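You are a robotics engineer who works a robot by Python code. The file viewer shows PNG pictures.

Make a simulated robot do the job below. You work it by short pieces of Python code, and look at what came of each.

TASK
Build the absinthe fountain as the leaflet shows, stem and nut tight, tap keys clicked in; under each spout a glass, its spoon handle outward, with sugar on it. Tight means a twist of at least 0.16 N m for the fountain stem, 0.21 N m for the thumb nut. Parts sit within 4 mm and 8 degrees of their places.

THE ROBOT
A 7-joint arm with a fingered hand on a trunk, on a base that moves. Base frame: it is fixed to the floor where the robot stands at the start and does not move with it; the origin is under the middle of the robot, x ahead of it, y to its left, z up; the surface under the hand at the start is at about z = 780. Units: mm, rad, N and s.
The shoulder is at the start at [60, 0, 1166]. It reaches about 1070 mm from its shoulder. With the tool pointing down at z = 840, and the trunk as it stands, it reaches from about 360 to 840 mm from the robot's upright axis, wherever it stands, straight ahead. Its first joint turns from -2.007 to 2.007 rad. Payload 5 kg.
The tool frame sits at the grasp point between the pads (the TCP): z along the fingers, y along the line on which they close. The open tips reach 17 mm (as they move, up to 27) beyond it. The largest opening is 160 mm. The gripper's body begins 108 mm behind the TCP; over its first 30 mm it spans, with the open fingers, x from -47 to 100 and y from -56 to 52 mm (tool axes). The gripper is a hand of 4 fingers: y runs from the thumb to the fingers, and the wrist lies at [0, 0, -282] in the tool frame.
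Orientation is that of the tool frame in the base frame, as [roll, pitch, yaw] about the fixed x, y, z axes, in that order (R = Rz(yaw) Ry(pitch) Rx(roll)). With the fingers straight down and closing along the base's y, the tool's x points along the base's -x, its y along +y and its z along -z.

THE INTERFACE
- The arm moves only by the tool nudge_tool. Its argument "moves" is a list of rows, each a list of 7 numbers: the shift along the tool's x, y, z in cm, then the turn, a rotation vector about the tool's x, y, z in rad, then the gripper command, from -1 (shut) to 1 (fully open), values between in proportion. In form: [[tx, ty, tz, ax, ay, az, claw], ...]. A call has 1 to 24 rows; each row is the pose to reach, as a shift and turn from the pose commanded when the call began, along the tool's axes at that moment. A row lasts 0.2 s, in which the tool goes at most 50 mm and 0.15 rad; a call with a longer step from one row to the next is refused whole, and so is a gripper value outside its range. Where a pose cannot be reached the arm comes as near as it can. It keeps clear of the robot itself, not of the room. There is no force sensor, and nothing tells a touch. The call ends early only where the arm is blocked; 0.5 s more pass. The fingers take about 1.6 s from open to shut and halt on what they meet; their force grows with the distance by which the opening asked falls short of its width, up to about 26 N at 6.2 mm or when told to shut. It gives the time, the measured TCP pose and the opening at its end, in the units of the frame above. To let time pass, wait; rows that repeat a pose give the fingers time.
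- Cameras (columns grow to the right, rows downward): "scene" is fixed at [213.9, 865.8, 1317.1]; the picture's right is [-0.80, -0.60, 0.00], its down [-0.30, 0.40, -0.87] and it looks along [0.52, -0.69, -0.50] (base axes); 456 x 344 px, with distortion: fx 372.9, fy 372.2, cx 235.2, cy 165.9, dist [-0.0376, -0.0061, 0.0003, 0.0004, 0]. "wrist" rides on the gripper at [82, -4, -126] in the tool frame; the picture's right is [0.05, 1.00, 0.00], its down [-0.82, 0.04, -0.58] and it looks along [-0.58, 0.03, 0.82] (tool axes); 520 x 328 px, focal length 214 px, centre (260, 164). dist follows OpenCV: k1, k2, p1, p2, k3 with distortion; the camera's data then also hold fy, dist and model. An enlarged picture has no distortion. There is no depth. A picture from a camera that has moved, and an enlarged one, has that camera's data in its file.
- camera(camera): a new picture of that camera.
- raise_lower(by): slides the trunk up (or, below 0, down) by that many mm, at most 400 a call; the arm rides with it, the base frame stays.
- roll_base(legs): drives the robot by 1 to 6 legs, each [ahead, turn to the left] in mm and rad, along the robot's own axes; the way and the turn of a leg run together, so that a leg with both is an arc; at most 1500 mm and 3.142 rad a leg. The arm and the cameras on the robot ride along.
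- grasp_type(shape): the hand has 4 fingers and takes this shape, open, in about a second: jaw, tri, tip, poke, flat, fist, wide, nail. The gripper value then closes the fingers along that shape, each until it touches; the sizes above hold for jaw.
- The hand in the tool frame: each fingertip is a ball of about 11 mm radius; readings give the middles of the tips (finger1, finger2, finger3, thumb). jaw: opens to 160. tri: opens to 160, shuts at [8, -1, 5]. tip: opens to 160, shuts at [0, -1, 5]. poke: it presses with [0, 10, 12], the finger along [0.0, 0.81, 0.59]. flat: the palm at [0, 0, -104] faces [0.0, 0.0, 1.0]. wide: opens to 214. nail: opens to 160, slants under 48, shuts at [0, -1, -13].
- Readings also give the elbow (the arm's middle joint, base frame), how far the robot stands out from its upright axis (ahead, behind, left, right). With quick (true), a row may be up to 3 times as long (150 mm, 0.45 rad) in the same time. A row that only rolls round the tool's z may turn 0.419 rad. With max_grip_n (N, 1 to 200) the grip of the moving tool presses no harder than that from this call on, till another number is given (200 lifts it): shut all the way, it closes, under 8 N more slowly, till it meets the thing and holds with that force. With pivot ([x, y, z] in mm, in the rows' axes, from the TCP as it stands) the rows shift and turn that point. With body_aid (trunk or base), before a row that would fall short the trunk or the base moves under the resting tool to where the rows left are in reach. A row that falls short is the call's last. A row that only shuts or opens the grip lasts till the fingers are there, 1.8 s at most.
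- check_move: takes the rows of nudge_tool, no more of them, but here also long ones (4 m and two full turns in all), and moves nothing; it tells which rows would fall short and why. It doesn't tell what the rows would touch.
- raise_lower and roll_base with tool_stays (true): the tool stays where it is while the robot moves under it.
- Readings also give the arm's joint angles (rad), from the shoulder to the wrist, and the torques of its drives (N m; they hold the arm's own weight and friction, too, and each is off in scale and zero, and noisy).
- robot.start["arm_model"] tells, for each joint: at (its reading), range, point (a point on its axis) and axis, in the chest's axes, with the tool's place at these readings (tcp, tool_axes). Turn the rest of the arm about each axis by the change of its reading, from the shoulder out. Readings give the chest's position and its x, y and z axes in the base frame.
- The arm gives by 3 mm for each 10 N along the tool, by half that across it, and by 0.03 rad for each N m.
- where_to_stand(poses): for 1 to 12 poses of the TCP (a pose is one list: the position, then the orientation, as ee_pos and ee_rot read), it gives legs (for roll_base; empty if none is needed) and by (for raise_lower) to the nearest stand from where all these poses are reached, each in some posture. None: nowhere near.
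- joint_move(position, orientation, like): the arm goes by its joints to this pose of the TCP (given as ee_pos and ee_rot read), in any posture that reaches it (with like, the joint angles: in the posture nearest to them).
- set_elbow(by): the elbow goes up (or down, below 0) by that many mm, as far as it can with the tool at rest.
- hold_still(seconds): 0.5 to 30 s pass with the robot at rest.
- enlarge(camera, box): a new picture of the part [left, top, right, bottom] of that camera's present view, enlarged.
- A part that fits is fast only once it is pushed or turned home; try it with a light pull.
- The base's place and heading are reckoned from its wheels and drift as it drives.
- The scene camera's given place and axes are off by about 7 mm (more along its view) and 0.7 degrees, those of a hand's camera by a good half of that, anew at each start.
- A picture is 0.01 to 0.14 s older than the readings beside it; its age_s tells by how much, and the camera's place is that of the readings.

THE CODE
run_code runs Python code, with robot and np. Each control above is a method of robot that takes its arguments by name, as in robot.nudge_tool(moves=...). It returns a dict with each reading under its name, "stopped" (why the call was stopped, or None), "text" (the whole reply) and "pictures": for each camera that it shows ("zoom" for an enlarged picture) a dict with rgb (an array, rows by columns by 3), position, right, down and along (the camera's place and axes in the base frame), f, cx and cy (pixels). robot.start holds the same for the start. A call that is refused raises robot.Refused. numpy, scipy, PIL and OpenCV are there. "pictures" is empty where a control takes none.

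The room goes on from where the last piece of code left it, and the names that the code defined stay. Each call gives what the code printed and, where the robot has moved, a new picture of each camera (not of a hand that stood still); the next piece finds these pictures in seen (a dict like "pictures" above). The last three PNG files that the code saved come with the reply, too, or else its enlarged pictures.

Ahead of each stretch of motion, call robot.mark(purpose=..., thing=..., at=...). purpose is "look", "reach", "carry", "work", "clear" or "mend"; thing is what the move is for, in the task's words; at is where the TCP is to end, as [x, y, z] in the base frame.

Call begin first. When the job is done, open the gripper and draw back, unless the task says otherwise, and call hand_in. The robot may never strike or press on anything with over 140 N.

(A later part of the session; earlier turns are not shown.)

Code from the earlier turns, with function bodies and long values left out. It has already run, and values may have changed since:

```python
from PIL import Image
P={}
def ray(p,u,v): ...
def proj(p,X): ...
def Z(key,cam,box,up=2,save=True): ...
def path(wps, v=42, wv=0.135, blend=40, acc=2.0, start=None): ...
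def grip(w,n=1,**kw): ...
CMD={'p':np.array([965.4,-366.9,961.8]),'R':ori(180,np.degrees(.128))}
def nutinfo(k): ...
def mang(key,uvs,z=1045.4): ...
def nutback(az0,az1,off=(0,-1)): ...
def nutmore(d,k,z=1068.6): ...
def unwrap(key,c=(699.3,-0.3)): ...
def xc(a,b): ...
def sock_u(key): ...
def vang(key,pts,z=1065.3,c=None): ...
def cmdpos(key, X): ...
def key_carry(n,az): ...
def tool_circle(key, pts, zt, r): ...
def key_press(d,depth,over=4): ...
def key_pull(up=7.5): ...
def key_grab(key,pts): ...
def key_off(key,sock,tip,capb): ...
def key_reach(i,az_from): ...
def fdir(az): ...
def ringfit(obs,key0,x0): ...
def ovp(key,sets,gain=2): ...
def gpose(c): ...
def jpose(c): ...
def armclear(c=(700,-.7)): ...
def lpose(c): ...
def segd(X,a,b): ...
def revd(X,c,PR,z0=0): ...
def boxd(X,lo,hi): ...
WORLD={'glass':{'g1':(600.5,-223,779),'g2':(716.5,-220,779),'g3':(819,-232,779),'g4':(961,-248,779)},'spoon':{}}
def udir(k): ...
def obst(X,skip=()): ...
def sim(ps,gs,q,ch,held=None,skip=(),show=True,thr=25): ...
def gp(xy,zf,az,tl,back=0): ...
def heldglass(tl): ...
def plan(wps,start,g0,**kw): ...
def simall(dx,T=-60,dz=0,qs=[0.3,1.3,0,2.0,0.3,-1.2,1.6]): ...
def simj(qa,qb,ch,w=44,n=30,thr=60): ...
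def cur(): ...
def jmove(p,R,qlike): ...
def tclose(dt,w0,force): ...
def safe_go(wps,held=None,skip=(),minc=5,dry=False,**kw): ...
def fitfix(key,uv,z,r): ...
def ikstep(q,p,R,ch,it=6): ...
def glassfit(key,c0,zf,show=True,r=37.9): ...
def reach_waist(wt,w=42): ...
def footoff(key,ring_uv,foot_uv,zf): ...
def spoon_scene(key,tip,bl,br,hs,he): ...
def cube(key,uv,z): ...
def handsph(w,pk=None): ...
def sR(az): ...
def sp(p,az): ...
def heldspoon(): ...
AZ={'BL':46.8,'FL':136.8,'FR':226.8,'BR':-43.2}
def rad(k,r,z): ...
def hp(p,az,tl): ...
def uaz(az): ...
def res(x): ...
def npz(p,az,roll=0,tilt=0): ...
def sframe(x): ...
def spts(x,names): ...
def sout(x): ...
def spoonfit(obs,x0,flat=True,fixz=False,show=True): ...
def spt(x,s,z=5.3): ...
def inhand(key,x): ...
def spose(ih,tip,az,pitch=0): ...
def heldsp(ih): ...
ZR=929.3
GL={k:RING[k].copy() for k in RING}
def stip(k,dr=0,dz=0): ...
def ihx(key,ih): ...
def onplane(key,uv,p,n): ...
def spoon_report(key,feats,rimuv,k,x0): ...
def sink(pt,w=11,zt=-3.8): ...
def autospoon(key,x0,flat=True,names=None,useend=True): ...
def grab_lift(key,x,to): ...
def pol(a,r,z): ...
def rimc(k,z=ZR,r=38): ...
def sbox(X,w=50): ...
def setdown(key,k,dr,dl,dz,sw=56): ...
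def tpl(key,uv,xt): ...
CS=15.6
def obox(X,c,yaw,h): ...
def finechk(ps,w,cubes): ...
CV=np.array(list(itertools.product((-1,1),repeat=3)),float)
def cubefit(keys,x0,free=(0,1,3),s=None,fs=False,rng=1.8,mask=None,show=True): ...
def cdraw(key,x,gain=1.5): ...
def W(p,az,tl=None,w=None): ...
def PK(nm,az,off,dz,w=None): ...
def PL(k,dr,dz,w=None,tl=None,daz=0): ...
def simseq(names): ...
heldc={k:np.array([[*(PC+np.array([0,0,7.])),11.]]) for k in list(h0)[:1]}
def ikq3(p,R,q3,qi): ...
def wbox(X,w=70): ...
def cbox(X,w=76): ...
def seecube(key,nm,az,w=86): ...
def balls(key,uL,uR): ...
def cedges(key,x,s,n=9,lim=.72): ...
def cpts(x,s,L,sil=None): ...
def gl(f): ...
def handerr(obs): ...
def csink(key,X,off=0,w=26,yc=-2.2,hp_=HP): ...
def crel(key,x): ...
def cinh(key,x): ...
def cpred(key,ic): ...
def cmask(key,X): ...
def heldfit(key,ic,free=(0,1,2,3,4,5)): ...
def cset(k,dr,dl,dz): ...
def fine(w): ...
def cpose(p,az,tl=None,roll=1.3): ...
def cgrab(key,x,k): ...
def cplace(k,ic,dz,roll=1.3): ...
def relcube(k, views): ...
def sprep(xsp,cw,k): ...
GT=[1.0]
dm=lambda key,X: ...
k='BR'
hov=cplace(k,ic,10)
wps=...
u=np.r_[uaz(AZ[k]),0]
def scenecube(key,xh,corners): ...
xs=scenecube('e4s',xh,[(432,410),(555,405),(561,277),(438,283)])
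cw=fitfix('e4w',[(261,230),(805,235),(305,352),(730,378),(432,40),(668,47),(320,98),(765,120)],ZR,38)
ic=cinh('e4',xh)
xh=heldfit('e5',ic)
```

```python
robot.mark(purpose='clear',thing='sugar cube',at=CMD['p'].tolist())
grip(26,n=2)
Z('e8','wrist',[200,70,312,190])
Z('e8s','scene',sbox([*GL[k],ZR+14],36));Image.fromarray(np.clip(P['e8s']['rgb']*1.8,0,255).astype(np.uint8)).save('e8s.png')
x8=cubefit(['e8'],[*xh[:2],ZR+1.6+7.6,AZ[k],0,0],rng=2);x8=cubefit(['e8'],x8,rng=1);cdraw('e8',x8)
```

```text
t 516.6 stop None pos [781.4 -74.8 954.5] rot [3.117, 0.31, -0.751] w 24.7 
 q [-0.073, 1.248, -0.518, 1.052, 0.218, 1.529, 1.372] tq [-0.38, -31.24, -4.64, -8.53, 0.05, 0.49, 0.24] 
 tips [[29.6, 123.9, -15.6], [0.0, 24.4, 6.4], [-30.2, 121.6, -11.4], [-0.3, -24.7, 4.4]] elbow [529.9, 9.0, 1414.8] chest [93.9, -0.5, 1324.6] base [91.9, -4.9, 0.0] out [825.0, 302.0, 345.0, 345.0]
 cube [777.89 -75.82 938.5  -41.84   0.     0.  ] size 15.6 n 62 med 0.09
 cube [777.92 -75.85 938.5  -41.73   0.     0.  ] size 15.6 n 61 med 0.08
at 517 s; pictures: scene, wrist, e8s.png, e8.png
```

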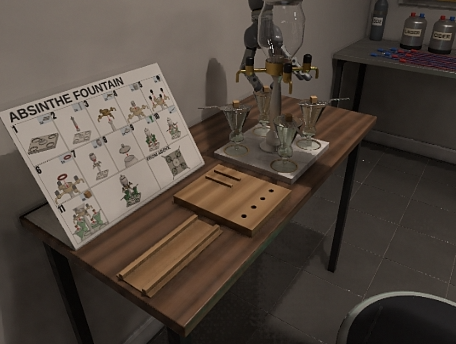

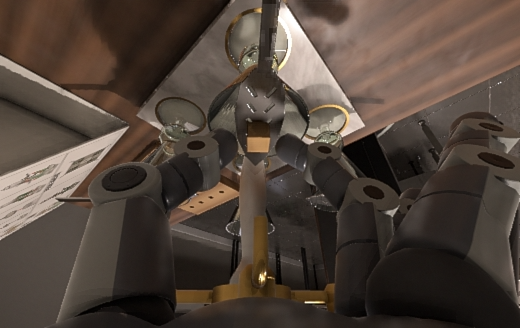

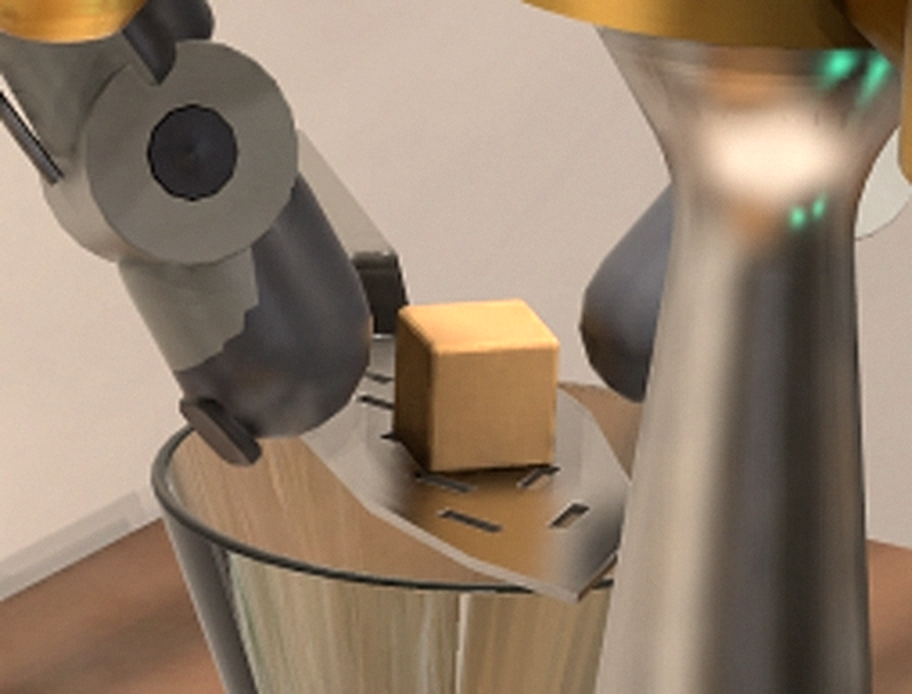

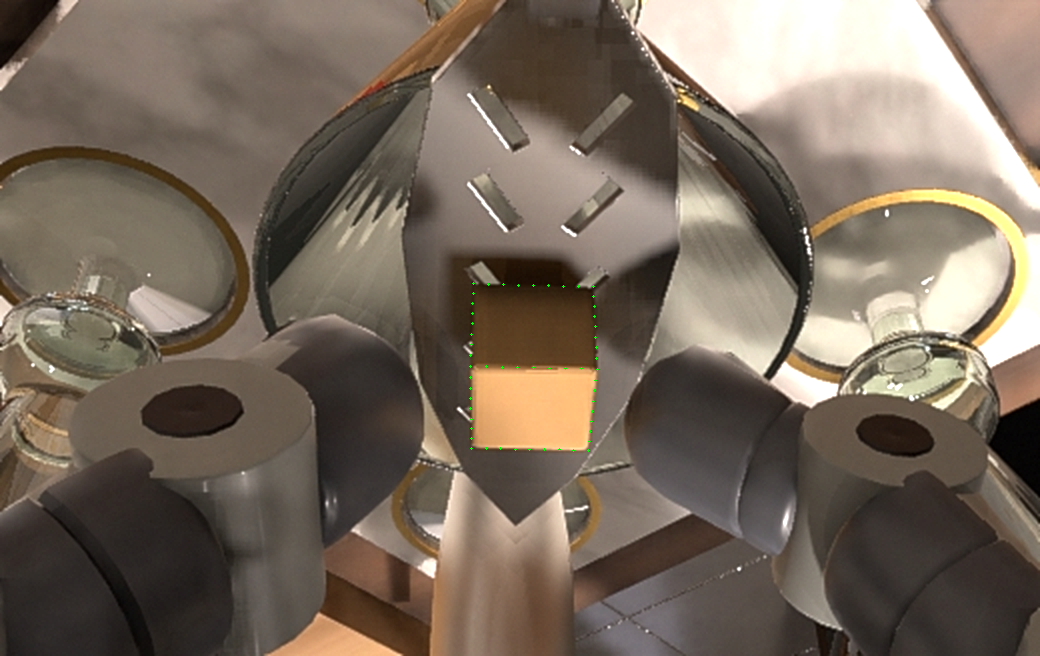

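```python
WORLD['spoon']['cBR']=(np.r_[GL['BR'],936],np.r_[GL['BR'],942])
p0=CMD['p'].copy()
wout=[(p0+[3,-3,18],CMD['R'],26),PL('BR',62,45,30,8),W([810,-235,1030],-55,8,90),W([720,-320,1080],-72,16,160)]
safe_go(wout,None,(),blend=35,acc=3,dry=True)
ps,gs=path(wout,start=(CMD['p'],CMD['R']),blend=35,acc=3);q,ch=cur();sim(ps,gs,q,ch,None,(),thr=70);
```

```text
rows 12 ikerr 0.0 limit margin [1.69 1.41 1.9  0.92 2.64 1.12 1.58] min|j6| 1.46 maxdq 0.06 
  qend [ 0.27  1.09 -0.66  1.05  0.17  1.74  1.38] elbow [ 492. -118. 1476.] 
  near {'spcBR/hand': (10, 0), 'BR/hand': (13, 0), 'spBR/hand': (16, 0), 'tapBR/hand': (22, 1)}
every row is in reach
fingertips at the last pose, as now bent (base frame): [[612.0, -392.0, 1094.0], [696.0, -327.0, 1079.0], [597.0, -335.0, 1106.0], [743.0, -313.0, 1080.0]]
rows 12 ikerr 0.0 limit margin [1.69 1.41 1.9  0.92 2.64 1.12 1.58] min|j6| 1.46 maxdq 0.06 
  qend [ 0.27  1.09 -0.66  1.05  0.17  1.74  1.38] elbow [ 492. -118. 1476.] 
  near {'spcBR/hand': (10, 0), 'BR/hand': (13, 0), 'spBR/hand': (16, 0), 'tapBR/hand': (22, 1), 'fountain/hand': (40, 0), 'FR/hand': (47, 0), 'fountain/arm': (49, 0)}
at 517 s; pictures: scene, wrist
```

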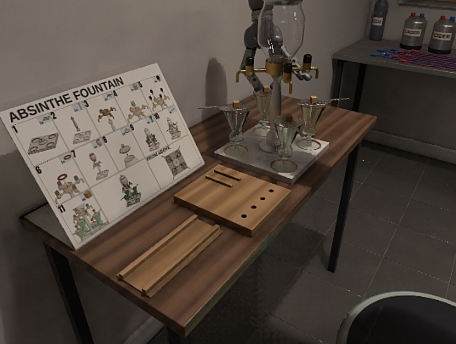

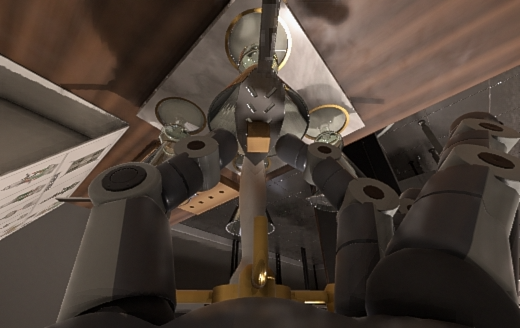

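```python
robot.mark(purpose='clear',thing='sugar cube',at=wout[-1][0].tolist())
safe_go(wout,None,(),blend=35,acc=3)
Z('f1','scene',[185,0,365,190]);Z('f2','wrist',[130,110,400,328]);Z('f3','scene',[190,78,355,140]);
```

```text
rows 12 ikerr 0.0 limit margin [1.69 1.41 1.9  0.92 2.64 1.12 1.58] min|j6| 1.46 maxdq 0.06 
  qend [ 0.27  1.09 -0.66  1.05  0.17  1.74  1.38] elbow [ 492. -118. 1476.] 
  near {'spcBR/hand': (10, 0), 'BR/hand': (13, 0), 'spBR/hand': (16, 0), 'tapBR/hand': (22, 1)}
t 519.5 stop None pos [ 719.7 -321.8 1086.7] rot [3.124, 0.278, -1.255] w 141.0 
 q [0.274, 1.089, -0.651, 1.047, 0.168, 1.745, 1.388] tq [-0.47, -30.55, -6.84, -10.05, 0.07, 0.56, 0.04] 
 tips [[29.5, 124.5, -14.8], [-0.1, 86.2, 7.2], [-30.4, 124.8, -15.6], [-0.6, -86.1, 5.3]] elbow [493.8, -120.7, 1473.0] chest [93.7, -0.6, 1324.6] base [91.9, -4.9, 0.0] out [726.0, 302.0, 345.0, 459.0]
 err [ 0.6 -0.1  1.9] [ 0. -5.  0.]
at 520 s; pictures: scene, wrist, f1.png, f2.png, f3.png
```

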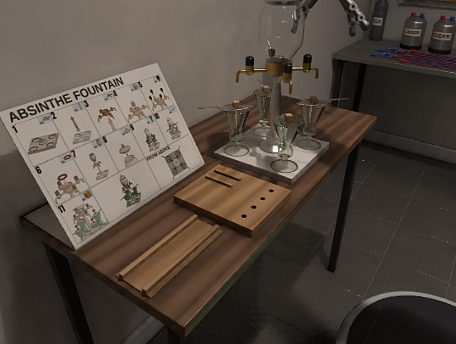

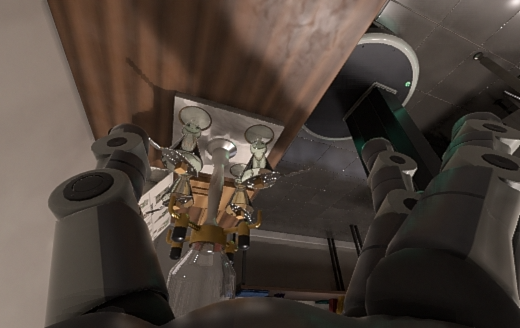

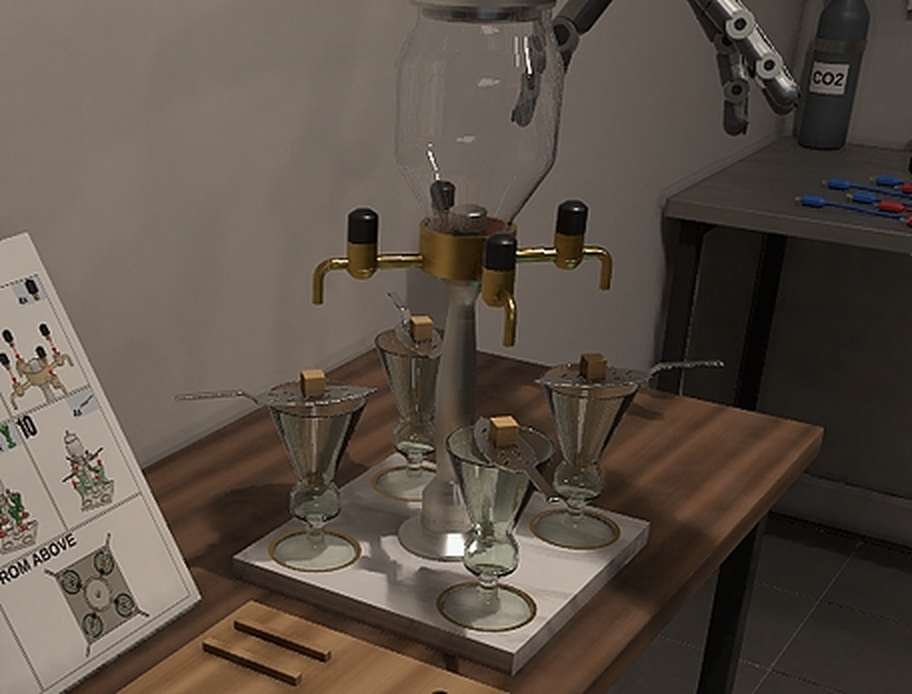

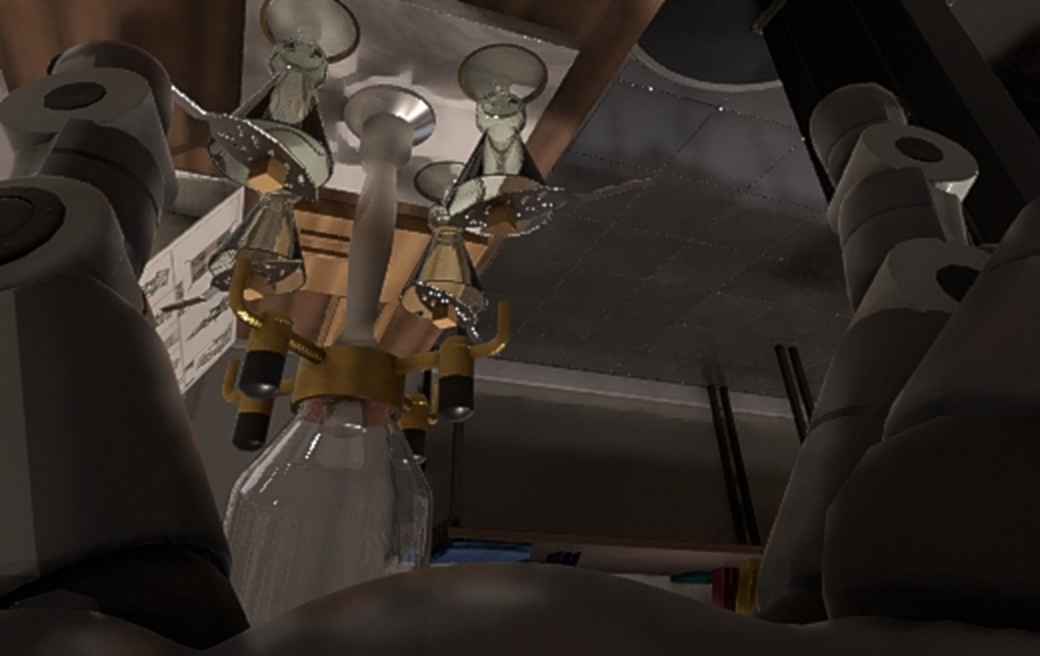

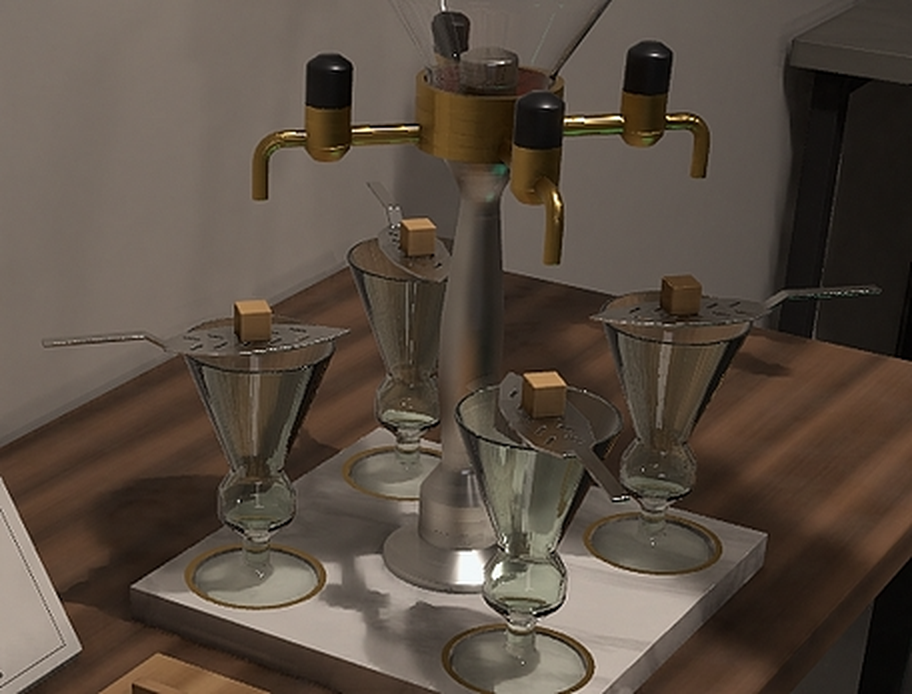

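```python
for key,box in(('g1',[52,168,112,236]),('g2',[92,150,158,212]),('g3',[152,138,200,190])):
    p=Z(key,'scene',box);Image.fromarray(np.clip(p['rgb']*1.5,0,255).astype(np.uint8)).save(key+'.png')
```

```text
at 520 s; pictures: g1.png, g2.png, g3.png
```

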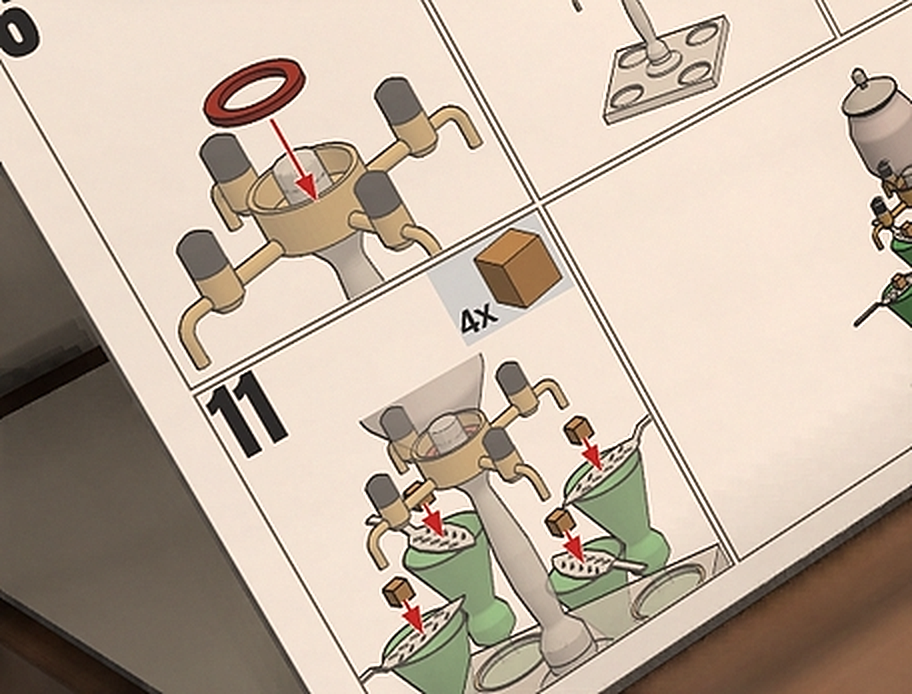

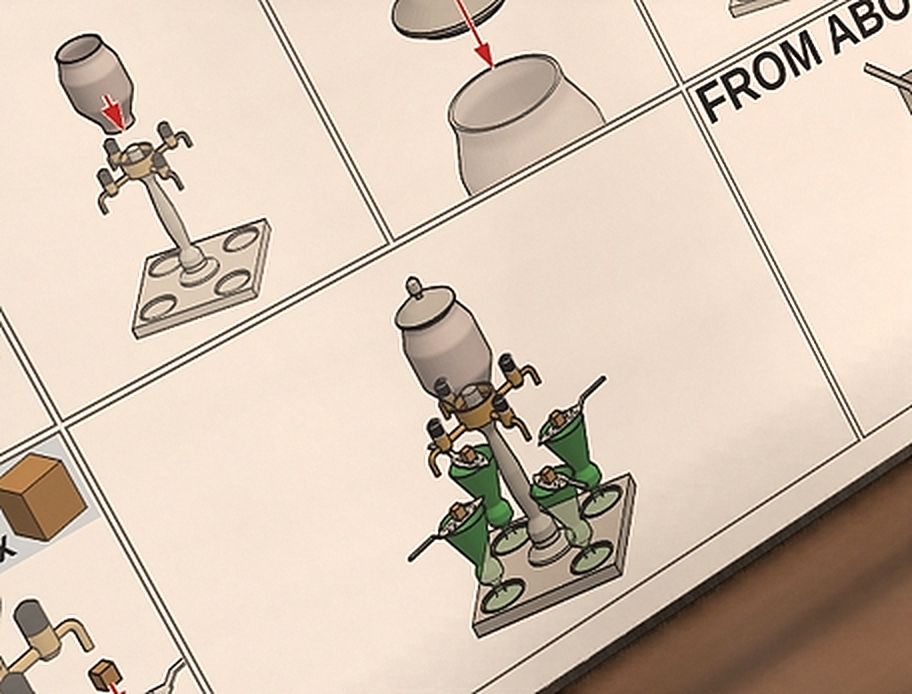

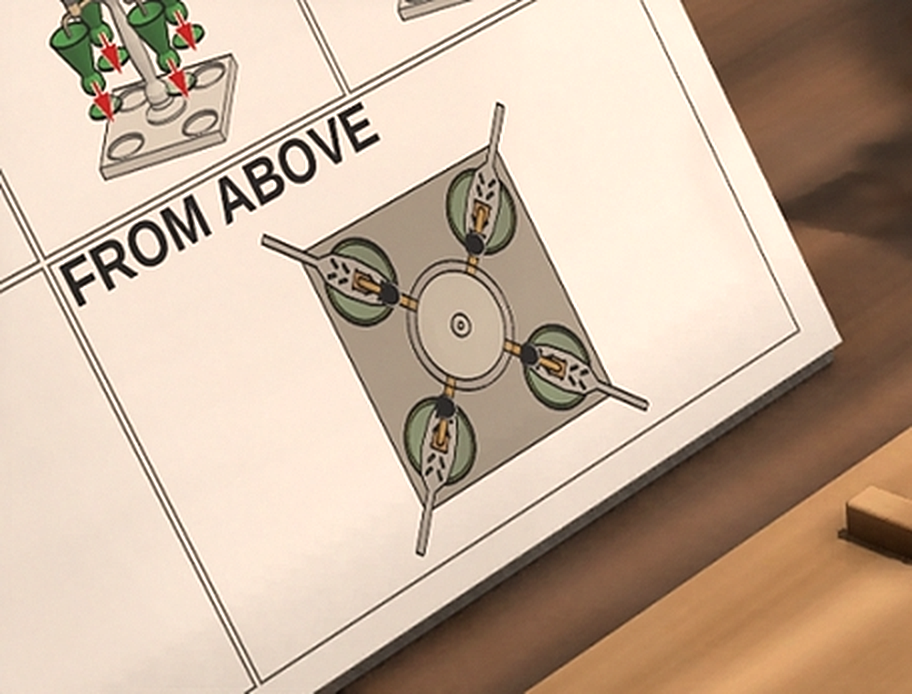

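```python
ims=[]
for k in('BL','BR','FL','FR'):
    key='h'+k;Z(key,'scene',sbox(np.array([*(GL[k]+22*uaz(AZ[k])),ZR+8]),64),save=False)
    xn=np.r_[stip(k),np.radians(AZ[k]),0,0];xc=np.array([*GL[k],ZR+1.6+7.6,AZ[k],0,0])
    ovp(key,[sout(xn),rimc(k)[::2],cpts(xc,CS,[e[0] for e in cedges(key,xc,CS,5,1)])],1.5);ims.append(Image.open(key+'.png').crop((0,140,912,560)))
    import os;os.remove(key+'.png')
for j in(0,1):
    o=Image.new('RGB',(912,840));o.paste(ims[2*j],(0,0));o.paste(ims[2*j+1],(0,420));o.save('fin%d.png'%j)
```

```text
at 520 s; pictures: fin0.png, fin1.png
```

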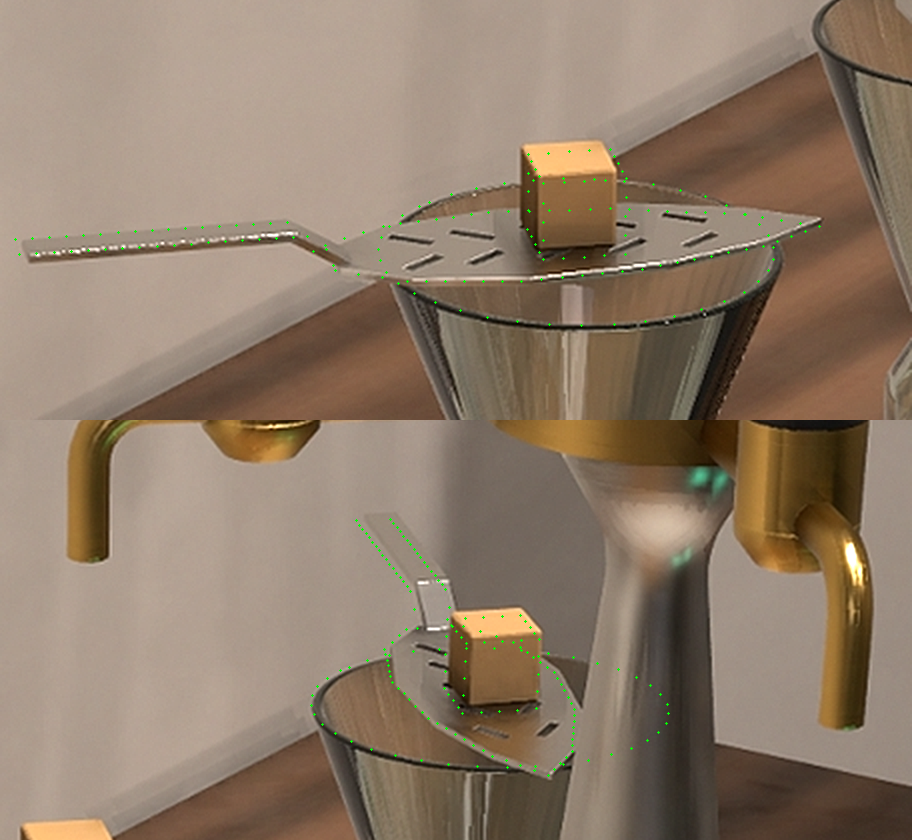

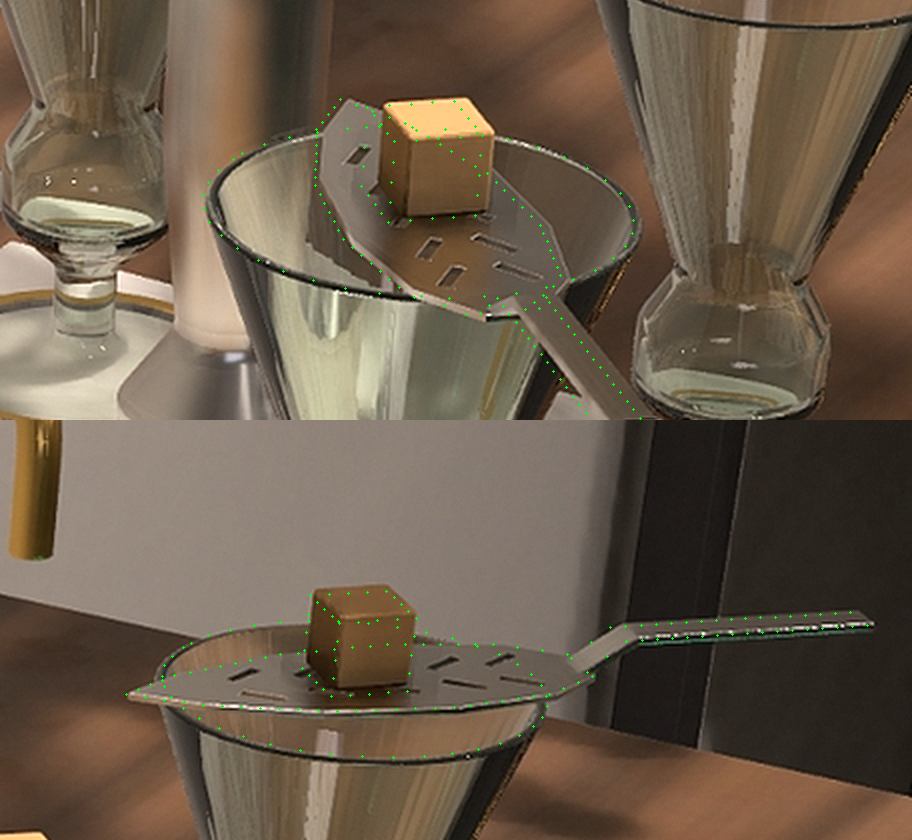

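Request:
hand_in()

```text
Handed in.
```

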